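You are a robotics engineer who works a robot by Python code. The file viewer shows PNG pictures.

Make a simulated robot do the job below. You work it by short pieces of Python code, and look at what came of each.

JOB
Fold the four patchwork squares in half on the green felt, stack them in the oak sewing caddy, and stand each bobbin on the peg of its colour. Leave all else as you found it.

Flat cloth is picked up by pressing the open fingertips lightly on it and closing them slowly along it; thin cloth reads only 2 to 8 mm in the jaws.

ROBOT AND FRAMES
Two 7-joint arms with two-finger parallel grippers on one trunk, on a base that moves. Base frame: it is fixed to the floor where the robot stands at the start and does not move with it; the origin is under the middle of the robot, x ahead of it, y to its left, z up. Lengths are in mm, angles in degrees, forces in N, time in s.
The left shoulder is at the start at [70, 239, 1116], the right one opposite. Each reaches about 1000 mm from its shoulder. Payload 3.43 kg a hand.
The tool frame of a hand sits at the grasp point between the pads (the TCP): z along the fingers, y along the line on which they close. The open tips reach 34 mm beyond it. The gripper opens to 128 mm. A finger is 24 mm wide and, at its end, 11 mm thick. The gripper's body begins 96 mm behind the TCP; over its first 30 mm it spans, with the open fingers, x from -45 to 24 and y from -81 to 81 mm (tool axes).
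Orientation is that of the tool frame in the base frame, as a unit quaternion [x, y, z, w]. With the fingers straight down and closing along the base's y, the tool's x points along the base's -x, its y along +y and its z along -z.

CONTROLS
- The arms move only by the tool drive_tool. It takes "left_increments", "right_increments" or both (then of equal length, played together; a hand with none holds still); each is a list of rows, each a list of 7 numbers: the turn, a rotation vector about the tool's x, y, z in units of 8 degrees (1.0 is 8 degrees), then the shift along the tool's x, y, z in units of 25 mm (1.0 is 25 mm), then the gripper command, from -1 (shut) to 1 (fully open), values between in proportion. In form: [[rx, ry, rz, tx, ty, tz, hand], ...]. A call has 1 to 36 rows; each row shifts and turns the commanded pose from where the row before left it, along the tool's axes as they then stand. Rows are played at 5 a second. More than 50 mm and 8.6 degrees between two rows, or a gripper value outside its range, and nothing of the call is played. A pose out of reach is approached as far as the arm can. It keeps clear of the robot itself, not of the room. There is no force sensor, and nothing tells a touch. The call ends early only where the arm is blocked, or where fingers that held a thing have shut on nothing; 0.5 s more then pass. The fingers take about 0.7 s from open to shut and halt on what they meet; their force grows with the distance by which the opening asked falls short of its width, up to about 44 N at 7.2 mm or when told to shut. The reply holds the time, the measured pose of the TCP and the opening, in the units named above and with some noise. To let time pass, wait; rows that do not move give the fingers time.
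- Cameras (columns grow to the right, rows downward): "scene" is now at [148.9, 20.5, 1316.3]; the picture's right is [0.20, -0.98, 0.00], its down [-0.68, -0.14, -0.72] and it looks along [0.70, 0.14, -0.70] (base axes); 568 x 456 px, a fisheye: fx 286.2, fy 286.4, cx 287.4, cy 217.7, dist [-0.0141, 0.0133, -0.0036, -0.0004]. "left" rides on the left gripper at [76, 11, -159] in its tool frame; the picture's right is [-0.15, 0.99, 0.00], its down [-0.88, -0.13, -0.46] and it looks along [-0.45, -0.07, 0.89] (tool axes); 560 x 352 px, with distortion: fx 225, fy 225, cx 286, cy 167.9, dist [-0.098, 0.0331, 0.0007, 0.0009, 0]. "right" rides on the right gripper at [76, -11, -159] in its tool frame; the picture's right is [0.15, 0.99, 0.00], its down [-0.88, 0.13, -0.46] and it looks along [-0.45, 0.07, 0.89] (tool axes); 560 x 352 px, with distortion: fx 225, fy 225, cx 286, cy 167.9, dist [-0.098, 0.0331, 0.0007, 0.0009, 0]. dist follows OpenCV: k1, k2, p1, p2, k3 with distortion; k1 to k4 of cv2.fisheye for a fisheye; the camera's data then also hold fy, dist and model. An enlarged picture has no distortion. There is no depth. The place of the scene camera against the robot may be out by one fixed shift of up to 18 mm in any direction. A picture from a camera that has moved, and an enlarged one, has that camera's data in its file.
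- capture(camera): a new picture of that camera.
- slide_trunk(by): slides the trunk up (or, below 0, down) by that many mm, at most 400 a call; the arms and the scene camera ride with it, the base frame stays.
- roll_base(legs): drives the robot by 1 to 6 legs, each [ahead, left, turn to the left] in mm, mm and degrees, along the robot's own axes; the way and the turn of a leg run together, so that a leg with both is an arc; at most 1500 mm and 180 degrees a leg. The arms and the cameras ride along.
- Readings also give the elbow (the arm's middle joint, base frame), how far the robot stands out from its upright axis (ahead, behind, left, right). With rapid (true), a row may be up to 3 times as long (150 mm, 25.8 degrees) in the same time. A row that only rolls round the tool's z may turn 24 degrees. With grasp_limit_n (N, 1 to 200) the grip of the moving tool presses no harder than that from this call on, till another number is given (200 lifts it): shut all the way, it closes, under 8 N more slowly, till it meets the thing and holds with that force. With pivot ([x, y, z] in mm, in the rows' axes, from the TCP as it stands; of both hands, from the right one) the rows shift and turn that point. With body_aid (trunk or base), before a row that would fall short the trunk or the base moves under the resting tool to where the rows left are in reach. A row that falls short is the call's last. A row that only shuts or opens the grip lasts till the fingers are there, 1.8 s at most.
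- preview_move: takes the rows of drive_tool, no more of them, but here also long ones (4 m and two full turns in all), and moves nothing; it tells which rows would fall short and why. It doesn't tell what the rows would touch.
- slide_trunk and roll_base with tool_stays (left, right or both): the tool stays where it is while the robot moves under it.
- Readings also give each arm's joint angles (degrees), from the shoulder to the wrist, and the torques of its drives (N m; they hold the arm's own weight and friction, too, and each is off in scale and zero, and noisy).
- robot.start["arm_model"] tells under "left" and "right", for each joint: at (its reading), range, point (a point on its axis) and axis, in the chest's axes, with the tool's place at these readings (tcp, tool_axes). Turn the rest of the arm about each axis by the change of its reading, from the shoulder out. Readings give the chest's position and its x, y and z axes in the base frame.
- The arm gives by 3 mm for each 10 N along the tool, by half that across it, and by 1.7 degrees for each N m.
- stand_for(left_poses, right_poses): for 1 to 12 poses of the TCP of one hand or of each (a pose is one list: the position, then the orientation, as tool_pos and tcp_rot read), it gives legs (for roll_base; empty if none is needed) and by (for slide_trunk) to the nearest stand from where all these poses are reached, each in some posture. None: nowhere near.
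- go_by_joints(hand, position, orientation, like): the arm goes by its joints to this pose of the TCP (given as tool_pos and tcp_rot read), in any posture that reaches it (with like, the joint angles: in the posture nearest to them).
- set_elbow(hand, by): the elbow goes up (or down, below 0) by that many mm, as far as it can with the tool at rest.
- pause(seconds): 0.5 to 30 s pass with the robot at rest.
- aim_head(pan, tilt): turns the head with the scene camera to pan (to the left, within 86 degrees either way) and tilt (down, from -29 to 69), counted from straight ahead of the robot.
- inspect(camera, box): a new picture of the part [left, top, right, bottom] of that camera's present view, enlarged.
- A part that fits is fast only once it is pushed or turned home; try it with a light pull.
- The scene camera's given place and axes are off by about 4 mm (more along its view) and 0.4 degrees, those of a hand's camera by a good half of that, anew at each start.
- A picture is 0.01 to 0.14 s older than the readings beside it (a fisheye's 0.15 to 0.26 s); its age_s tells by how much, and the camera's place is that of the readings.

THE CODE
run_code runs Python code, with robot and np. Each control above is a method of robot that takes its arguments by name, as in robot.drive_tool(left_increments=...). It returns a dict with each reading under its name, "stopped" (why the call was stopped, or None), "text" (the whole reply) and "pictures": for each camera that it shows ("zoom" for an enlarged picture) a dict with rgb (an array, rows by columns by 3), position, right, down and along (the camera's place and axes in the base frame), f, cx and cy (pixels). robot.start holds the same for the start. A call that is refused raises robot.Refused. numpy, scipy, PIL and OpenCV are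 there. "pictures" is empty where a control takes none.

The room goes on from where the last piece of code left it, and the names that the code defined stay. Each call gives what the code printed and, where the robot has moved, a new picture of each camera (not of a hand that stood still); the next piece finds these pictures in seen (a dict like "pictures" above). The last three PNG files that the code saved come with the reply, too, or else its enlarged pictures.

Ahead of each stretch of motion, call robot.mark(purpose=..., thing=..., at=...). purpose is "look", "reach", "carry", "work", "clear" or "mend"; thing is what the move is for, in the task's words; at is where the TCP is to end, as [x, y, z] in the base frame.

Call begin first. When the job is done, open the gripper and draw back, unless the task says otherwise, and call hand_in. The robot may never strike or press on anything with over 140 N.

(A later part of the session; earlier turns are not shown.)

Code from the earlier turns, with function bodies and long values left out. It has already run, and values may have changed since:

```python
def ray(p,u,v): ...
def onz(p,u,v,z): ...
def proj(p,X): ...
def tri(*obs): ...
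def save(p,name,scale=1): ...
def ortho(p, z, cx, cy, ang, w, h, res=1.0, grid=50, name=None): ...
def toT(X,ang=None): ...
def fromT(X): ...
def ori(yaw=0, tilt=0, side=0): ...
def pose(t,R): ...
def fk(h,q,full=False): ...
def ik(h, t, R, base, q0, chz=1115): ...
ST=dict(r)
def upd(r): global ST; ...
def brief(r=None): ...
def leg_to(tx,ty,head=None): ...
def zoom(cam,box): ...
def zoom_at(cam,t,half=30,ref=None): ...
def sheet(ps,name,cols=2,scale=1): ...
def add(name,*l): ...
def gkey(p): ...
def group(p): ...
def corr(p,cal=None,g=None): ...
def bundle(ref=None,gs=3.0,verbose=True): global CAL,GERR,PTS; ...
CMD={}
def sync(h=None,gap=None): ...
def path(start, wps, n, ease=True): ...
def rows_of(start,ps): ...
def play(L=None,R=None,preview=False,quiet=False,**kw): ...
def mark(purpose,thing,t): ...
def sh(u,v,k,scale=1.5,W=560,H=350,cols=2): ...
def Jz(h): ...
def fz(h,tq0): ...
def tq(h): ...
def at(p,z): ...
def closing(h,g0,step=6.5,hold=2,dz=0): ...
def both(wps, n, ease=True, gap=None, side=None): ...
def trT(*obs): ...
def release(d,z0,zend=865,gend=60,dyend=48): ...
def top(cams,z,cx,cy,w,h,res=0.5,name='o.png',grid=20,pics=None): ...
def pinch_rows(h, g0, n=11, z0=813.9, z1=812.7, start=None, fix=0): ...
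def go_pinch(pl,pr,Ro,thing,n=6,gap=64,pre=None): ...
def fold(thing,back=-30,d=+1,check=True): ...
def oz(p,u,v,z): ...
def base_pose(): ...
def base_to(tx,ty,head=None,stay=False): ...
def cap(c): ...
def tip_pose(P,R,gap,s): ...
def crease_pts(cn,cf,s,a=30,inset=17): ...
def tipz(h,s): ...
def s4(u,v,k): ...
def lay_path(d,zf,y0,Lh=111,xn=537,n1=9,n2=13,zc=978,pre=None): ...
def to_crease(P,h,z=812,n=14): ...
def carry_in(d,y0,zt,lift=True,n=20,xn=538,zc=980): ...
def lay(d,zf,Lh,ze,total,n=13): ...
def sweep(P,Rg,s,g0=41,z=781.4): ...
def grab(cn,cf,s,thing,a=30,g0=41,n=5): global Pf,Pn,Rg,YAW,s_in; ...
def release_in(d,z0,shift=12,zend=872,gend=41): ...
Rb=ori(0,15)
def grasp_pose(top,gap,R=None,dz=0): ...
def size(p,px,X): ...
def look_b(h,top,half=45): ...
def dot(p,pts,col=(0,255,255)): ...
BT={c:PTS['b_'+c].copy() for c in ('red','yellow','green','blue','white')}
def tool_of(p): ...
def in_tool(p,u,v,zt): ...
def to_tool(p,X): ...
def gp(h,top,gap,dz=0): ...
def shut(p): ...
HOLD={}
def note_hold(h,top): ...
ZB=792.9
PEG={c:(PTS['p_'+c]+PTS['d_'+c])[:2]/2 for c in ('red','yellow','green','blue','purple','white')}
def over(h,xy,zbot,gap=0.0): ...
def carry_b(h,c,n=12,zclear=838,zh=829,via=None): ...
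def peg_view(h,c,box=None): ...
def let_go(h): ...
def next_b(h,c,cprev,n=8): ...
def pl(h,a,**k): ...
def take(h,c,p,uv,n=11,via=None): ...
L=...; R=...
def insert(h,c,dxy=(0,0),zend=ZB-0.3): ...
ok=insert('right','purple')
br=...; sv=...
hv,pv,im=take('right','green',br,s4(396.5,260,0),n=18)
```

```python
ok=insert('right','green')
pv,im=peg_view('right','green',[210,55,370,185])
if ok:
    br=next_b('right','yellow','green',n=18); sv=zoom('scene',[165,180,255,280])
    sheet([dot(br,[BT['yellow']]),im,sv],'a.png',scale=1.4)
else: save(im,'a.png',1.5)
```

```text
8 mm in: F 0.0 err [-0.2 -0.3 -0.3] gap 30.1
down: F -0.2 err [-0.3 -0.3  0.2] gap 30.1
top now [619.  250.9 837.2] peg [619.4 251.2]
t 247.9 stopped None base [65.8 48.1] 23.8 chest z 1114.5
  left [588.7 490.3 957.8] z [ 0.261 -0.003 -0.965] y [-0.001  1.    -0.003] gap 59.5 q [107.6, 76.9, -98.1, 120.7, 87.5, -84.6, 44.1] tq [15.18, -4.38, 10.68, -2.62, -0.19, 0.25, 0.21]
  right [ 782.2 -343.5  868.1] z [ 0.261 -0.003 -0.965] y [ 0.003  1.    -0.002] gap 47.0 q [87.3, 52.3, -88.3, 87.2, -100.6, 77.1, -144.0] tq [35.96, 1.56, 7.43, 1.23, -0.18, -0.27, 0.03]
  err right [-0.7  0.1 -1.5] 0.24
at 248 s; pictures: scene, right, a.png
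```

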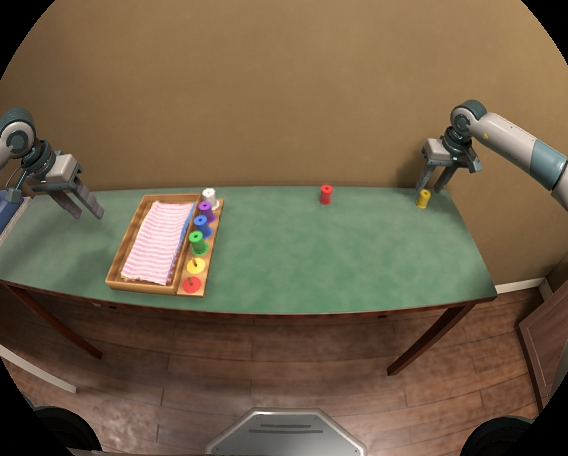

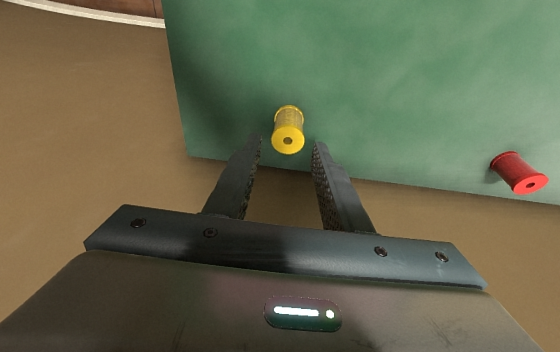

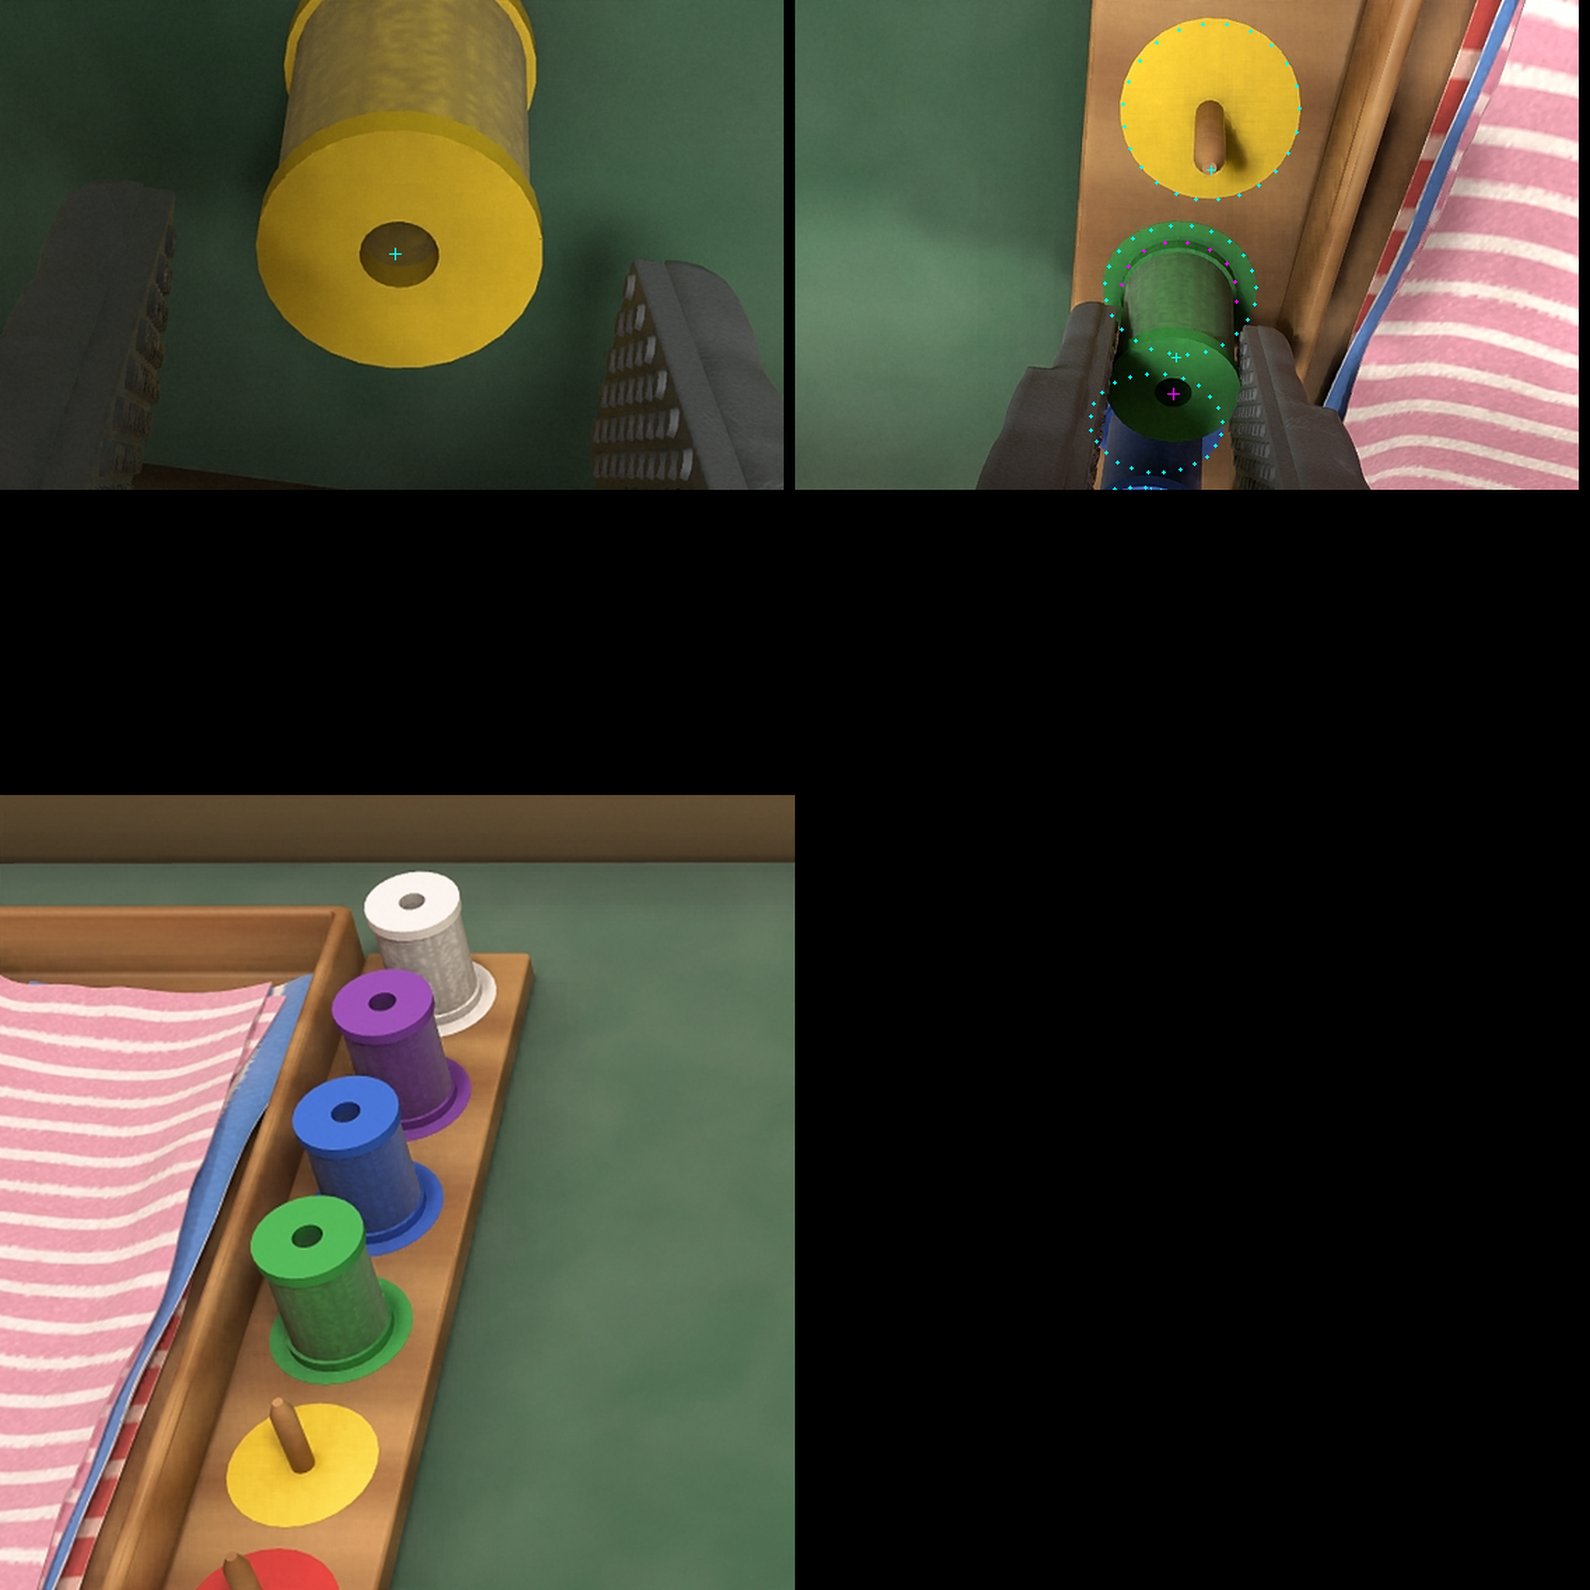

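```python
sync('right')
hv,pv,im=take('right','yellow',br,s4(399.5,254.5,0),n=21)
sheet([im,hv],'a.png',scale=1.6)
```

```text
yellow [ 787.8 -342.   823.5]
gap 30.4
right top in tool [ 0.22  0.59 17.32]
t 255.2 stopped None base [65.8 48.1] 23.8 chest z 1114.6
  left [588.7 490.8 957.6] z [ 0.261 -0.002 -0.965] y [-0.004  1.    -0.003] gap 59.5 q [107.7, 76.7, -98.1, 120.8, 87.5, -84.8, 44.4] tq [15.98, -4.38, 10.64, -2.73, -0.12, 0.28, 0.09]
  right [564.2 250.1 894. ] z [ 0.261  0.008 -0.965] y [-0.003  1.     0.007] gap 30.4 q [91.5, -9.3, -90.0, 95.4, -103.5, 93.0, -75.7] tq [35.59, 2.21, 7.43, 0.78, -0.44, -0.21, 0.09]
  err right [-1.1 -0.1  2. ] 0.45
top now [568.5 251.1 877.2] peg [569.6 251.2]
at 255 s; pictures: scene, right, a.png
```

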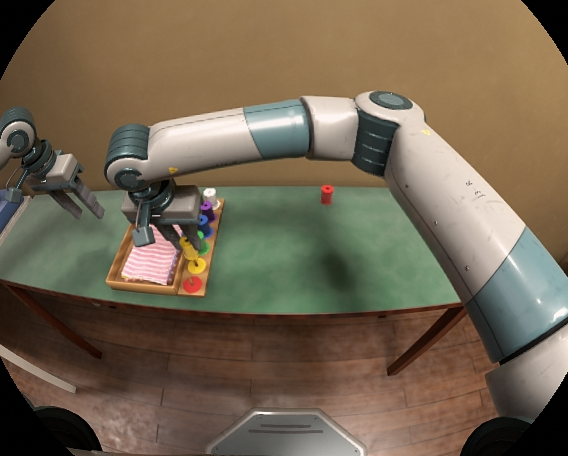

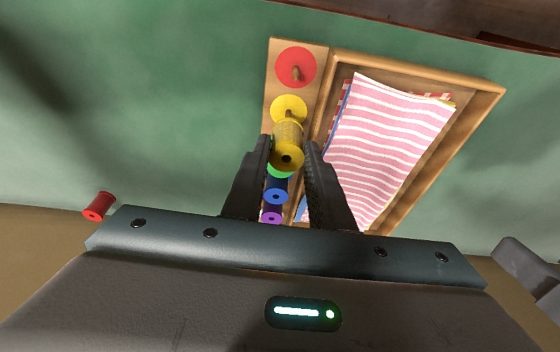

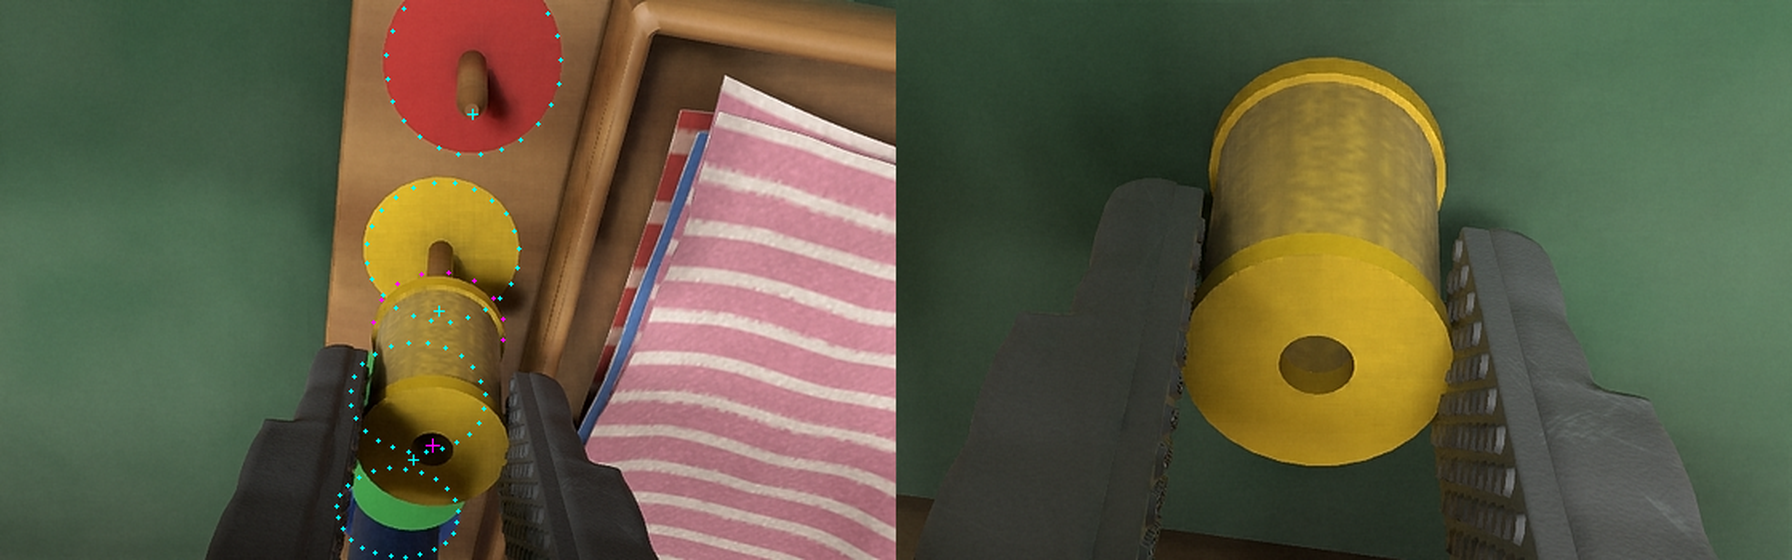

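```python
HOLD['right'][0]=-0.65
ok=insert('right','yellow',(-0.4,0))
pv,im=peg_view('right','yellow',[210,55,370,185])
if ok:
    br=next_b('right','red','yellow',n=12); sv=zoom('scene',[160,185,255,300])
    sheet([dot(br,[BT['red']]),im,sv],'a.png',scale=1.4)
else: save(im,'a.png',1.5)
```

```text
8 mm in: F 0.7 err [-0.   0.   0.7] gap 30.4
down: F 1.2 err [-0.2 -0.5  0.5] gap 30.4
top now [568.9 250.6 836.7] peg [569.6 251.2]
t 262.9 stopped None base [65.8 48.1] 23.8 chest z 1114.6
  left [588.7 491.  957.5] z [ 0.261 -0.002 -0.965] y [-0.004  1.    -0.003] gap 59.5 q [107.7, 76.9, -98.1, 120.8, 87.5, -84.7, 44.1] tq [15.99, -4.07, 10.22, -2.09, -0.19, 0.32, 0.1]
  right [793.5 -58.7 870.6] z [ 0.256 -0.006 -0.967] y [-0.001  1.    -0.006] gap 47.4 q [89.9, 24.5, -92.0, 85.8, -103.3, 81.1, -117.7] tq [42.27, 1.78, 7.16, 1.0, -0.36, -0.29, 0.1]
  err right [ 0.  -0.6  1. ] 0.38
at 263 s; pictures: scene, right, a.png
```

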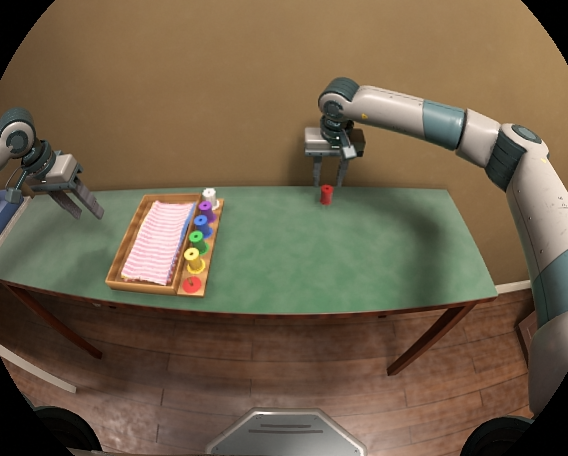

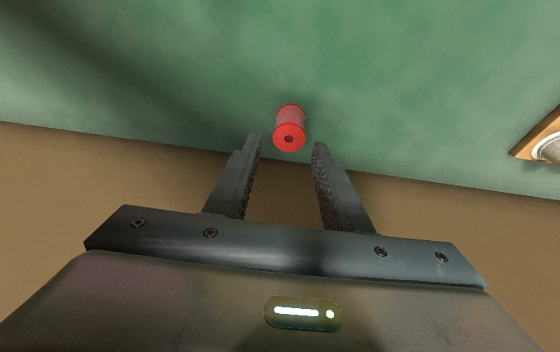

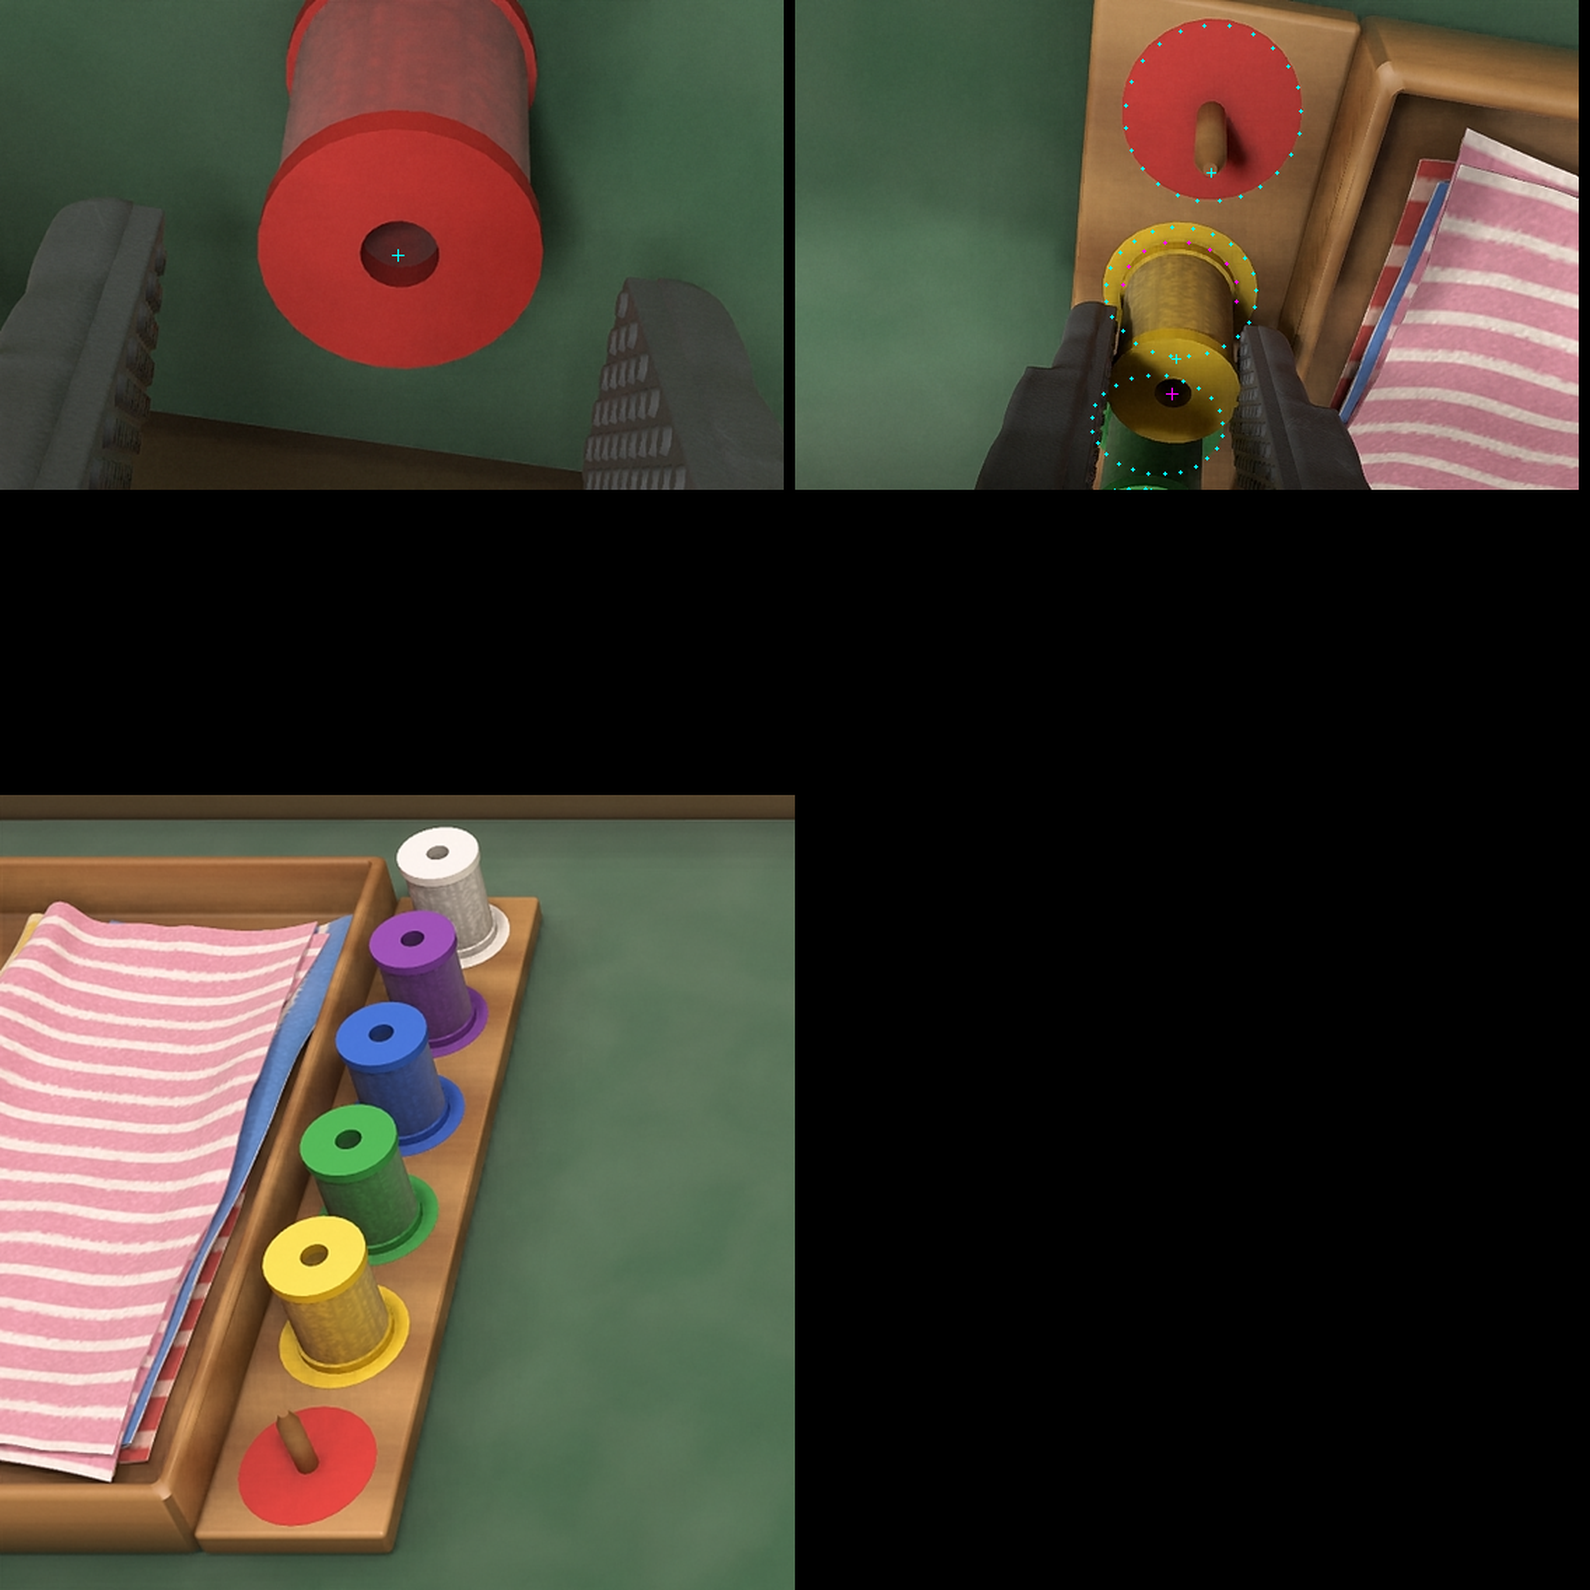

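```python
sync('right')
def carry_b(h,c,n=12,zclear=843,zh=831,via=None):
    t=CMD[h][0]; e=over(h,PEG[c],zh); hi=over(h,PEG[c],zclear)[0][2]
    d=e[0]-t; d[2]=0; u=d/np.linalg.norm(d)
    w=[(t+[0,0,20],),(np.r_[(t+u*18)[:2],t[2]+46],),(np.r_[(t+u*70)[:2],hi],),([e[0][0]+45,e[0][1]-85,hi],),([e[0][0]+5,e[0][1]-22,hi-1],),e]
    return path(CMD[h],w,n)
hv,pv,im=take('right','red',br,s4(399.5,254.5,0),n=17)
sheet([im,hv],'a.png',scale=1.6)
```

```text
red [798.3 -56.7 823.5]
gap 30.1
right top in tool [-0.69  1.51 17.27]
t 269.4 stopped None base [65.8 48.1] 23.8 chest z 1114.6
  left [588.7 491.3 957.4] z [ 0.261 -0.002 -0.965] y [-0.004  1.    -0.003] gap 59.5 q [107.7, 76.7, -98.1, 120.8, 87.5, -84.8, 44.4] tq [16.31, -5.07, 10.57, -1.5, -0.12, 0.29, 0.15]
  right [514.5 249.7 892.3] z [ 0.262  0.003 -0.965] y [-0.     1.     0.003] gap 30.1 q [92.5, -10.8, -91.0, 102.1, -102.2, 93.7, -67.4] tq [32.85, 1.92, 7.08, 0.54, -0.35, -0.16, 0.08]
  err right [-0.   0.1  0.6] 0.26
top now [519.7 251.1 875.8] peg [519.6 251. ]
at 269 s; pictures: scene, right, a.png
```

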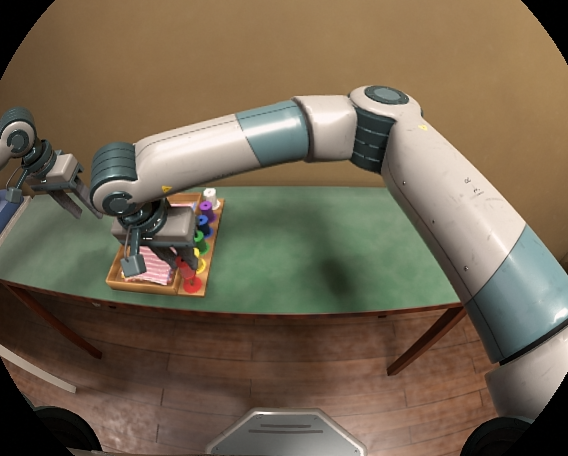

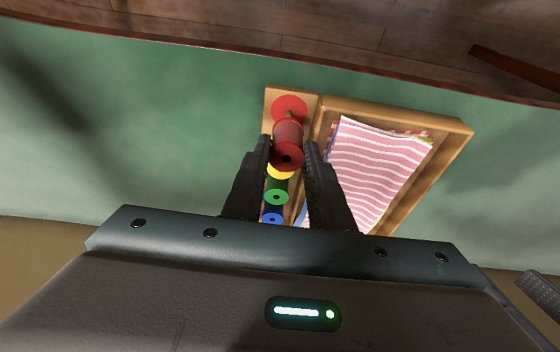

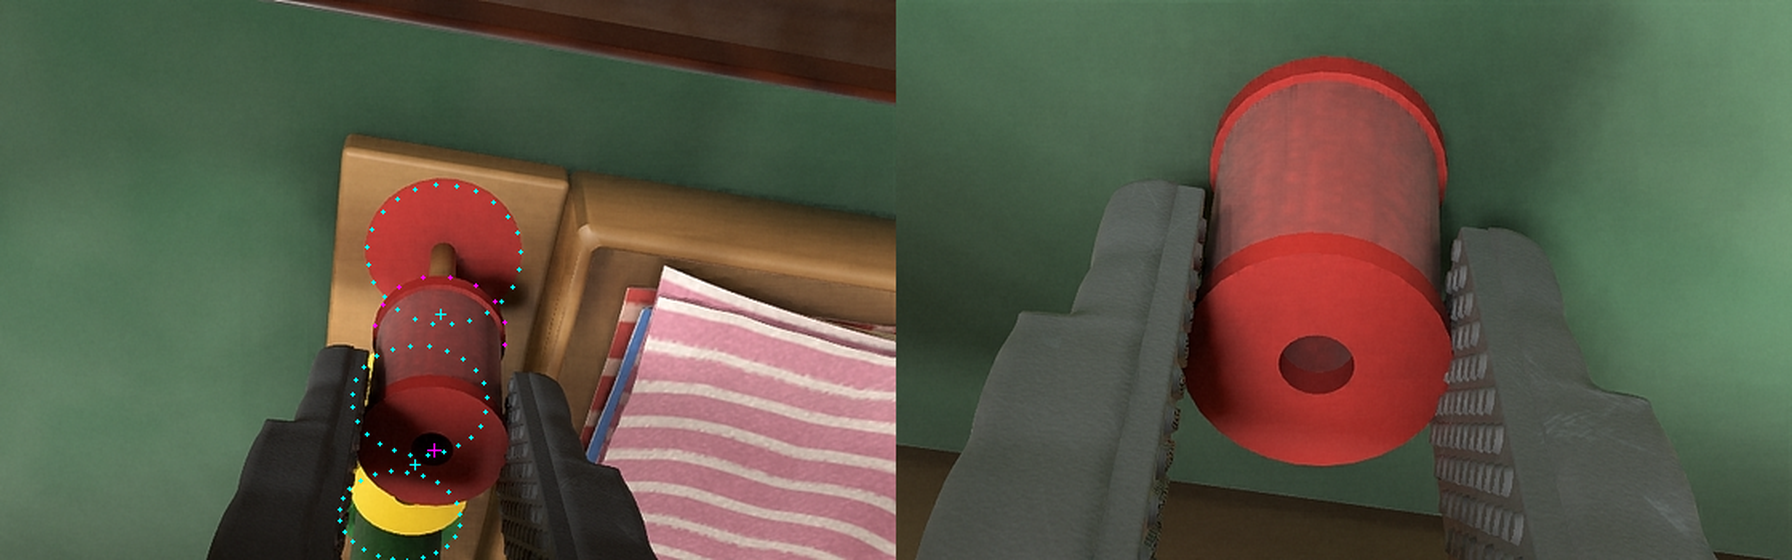

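```python
ok=insert('right','red',(-0.5,0.2))
if ok:
    a=let_go('right'); end=np.array([560,-60,975])
    b=path(a[-1],[([512,215,920],Rb,70),(end,Rb,128)],11)
    sync('left'); tl,Rl,gl_=CMD['left']
    L=[(tl,Rl,60.0)]*5+[(tl,Rl,float(g)) for g in np.linspace(66,128,11)]
    mark('clear','red bobbin',end); play(L,a+b,grasp_limit_n=200)
s1=zoom('scene',[100,180,235,305]); s2=zoom('left',[30,0,300,220]); s3=zoom('right',[380,40,560,240]); s4_=zoom('scene',[170,180,235,300])
sheet([s1,s4_,s2,s3],'a.png',scale=1.4)
```

```text
8 mm in: F -0.0 err [0.1 0.5 0. ] gap 30.1
down: F -0.3 err [-0.1  0.2 -0.1] gap 30.1
t 276.1 stopped None base [65.8 48.1] 23.8 chest z 1116.1
  left [589.3 491.2 957.1] z [ 0.259 -0.01  -0.966] y [-0.     1.    -0.011] gap 128.0 q [108.3, 76.9, -99.2, 120.4, 87.8, -84.0, 43.8] tq [15.27, -4.45, 10.75, -3.01, -0.22, 0.17, 0.19]
  right [560.  -59.5 975.5] z [ 0.258 -0.001 -0.966] y [0.004 1.    0.001] gap 128.0 q [96.1, 33.0, -80.8, 129.8, -93.1, 98.0, -83.9] tq [33.5, 0.32, 6.15, -1.7, -0.3, -0.09, 0.09]
  err left [ 0.6  0.2 -0.4] 0.48
  err right [0.  0.5 0.5] 0.26
at 276 s; pictures: scene, right, left, a.png
```

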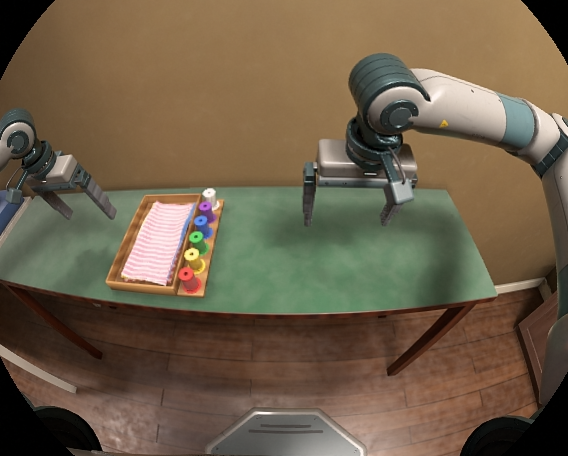

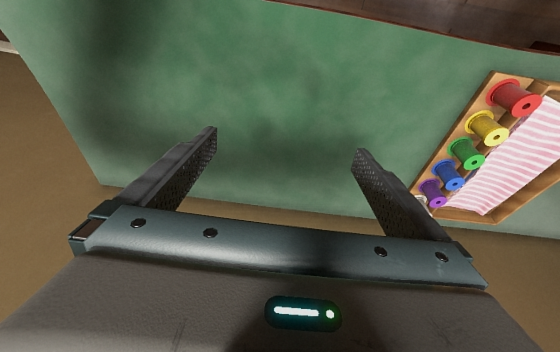

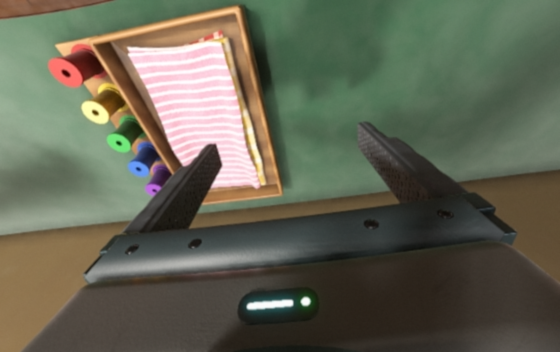

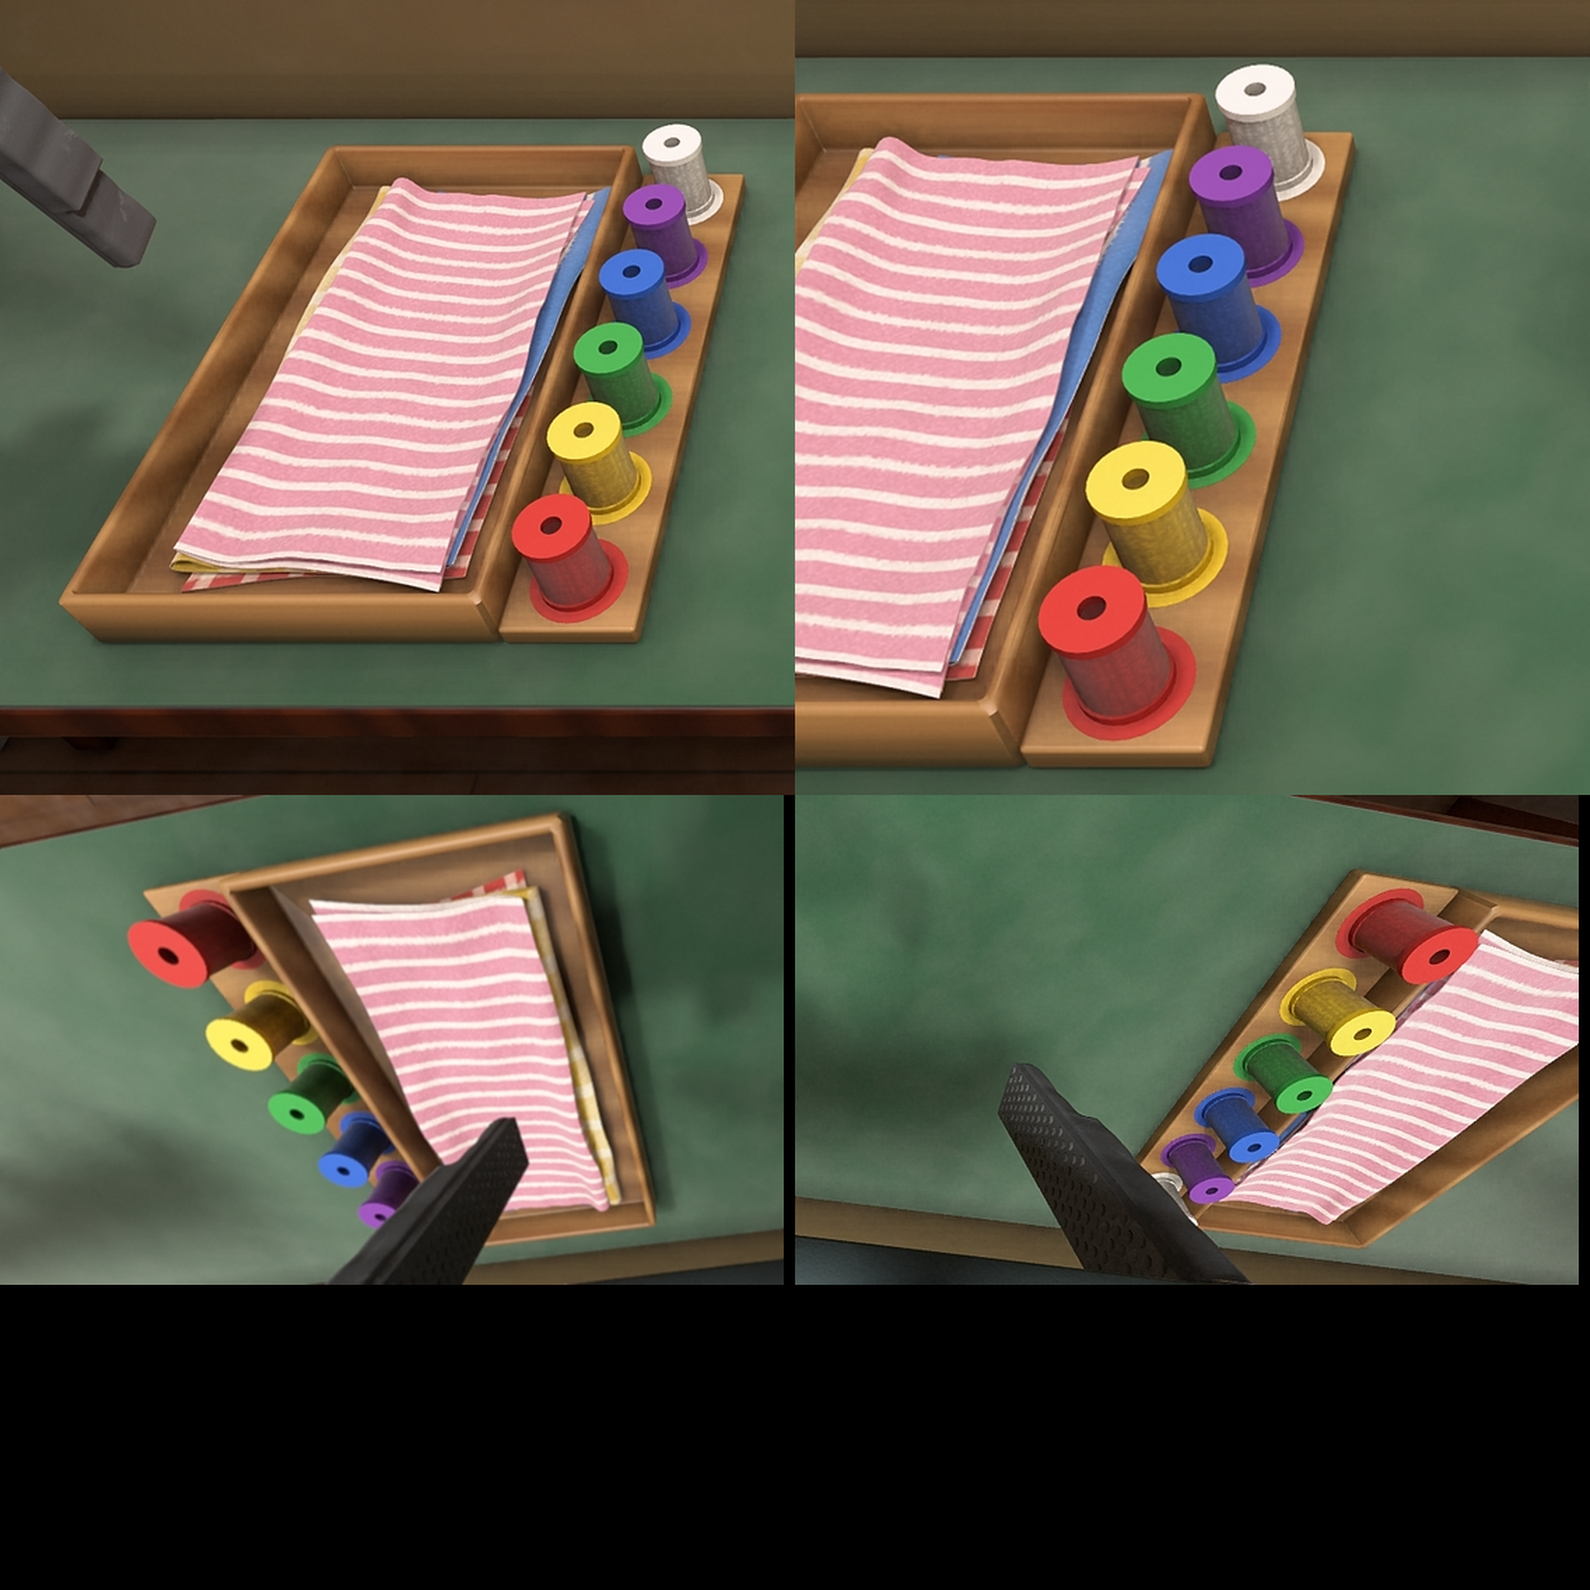

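```python
for c,a,b,d in (('red',(1092,607),(168,955),(1439,957)),('yellow',(1135,478),(238,1045),(1362,1034)),('green',(1168,366),(296,1114),(1304,1096)),('blue',(1200,264),(343,1171),(1255,1147)),('purple',(1232,171),(380,1217),(1212,1191))):
    print(c,trT((s4_,*s4(*a,1)),(s2,*s4(*b,2)),(s3,*s4(*d,3))),PEG[c].round(1))
print('white',oz(s4_,*s4(1254,89,1),836.5),PEG['white'].round(1))
print('pink far crease',trT((s1,*s4(402,179,0)),(s2,*s4(603,1210,2)),(s3,*s4(1326,1223,3))))
print('caddy NL',trT((s1,*s4(67,597,0)),(s2,*s4(560,821,2))),PTS['cNL'].round(1))
```

```text
red (array([519.4, 252.8, 835.7]), [1.3, 1.0, 1.0]) [519.6 251. ]
yellow (array([569.3, 251.2, 836. ]), [1.6, 1.2, 1.3]) [569.6 251.2]
green (array([618.6, 251.8, 836. ]), [1.5, 1.1, 1.2]) [619.4 251.2]
blue (array([668.7, 251.9, 835.9]), [1.4, 0.6, 1.0]) [669.1 251. ]
purple (array([719.3, 250.7, 835.9]), [1.4, 1.0, 0.7]) [718.8 251.1]
white [770.4 253.  836.5] [768.8 251.2]
pink far crease (array([775. , 415.9, 803.6]), [1.0, 0.3, 0.6])
caddy NL (array([497.1, 459.4, 814. ]), [1.6, 1.6]) [497.6 457.9 812.2]
at 276 s; pictures: none, as the robot has not moved
```

Request:
hand_in()

```text
Handed in.
```

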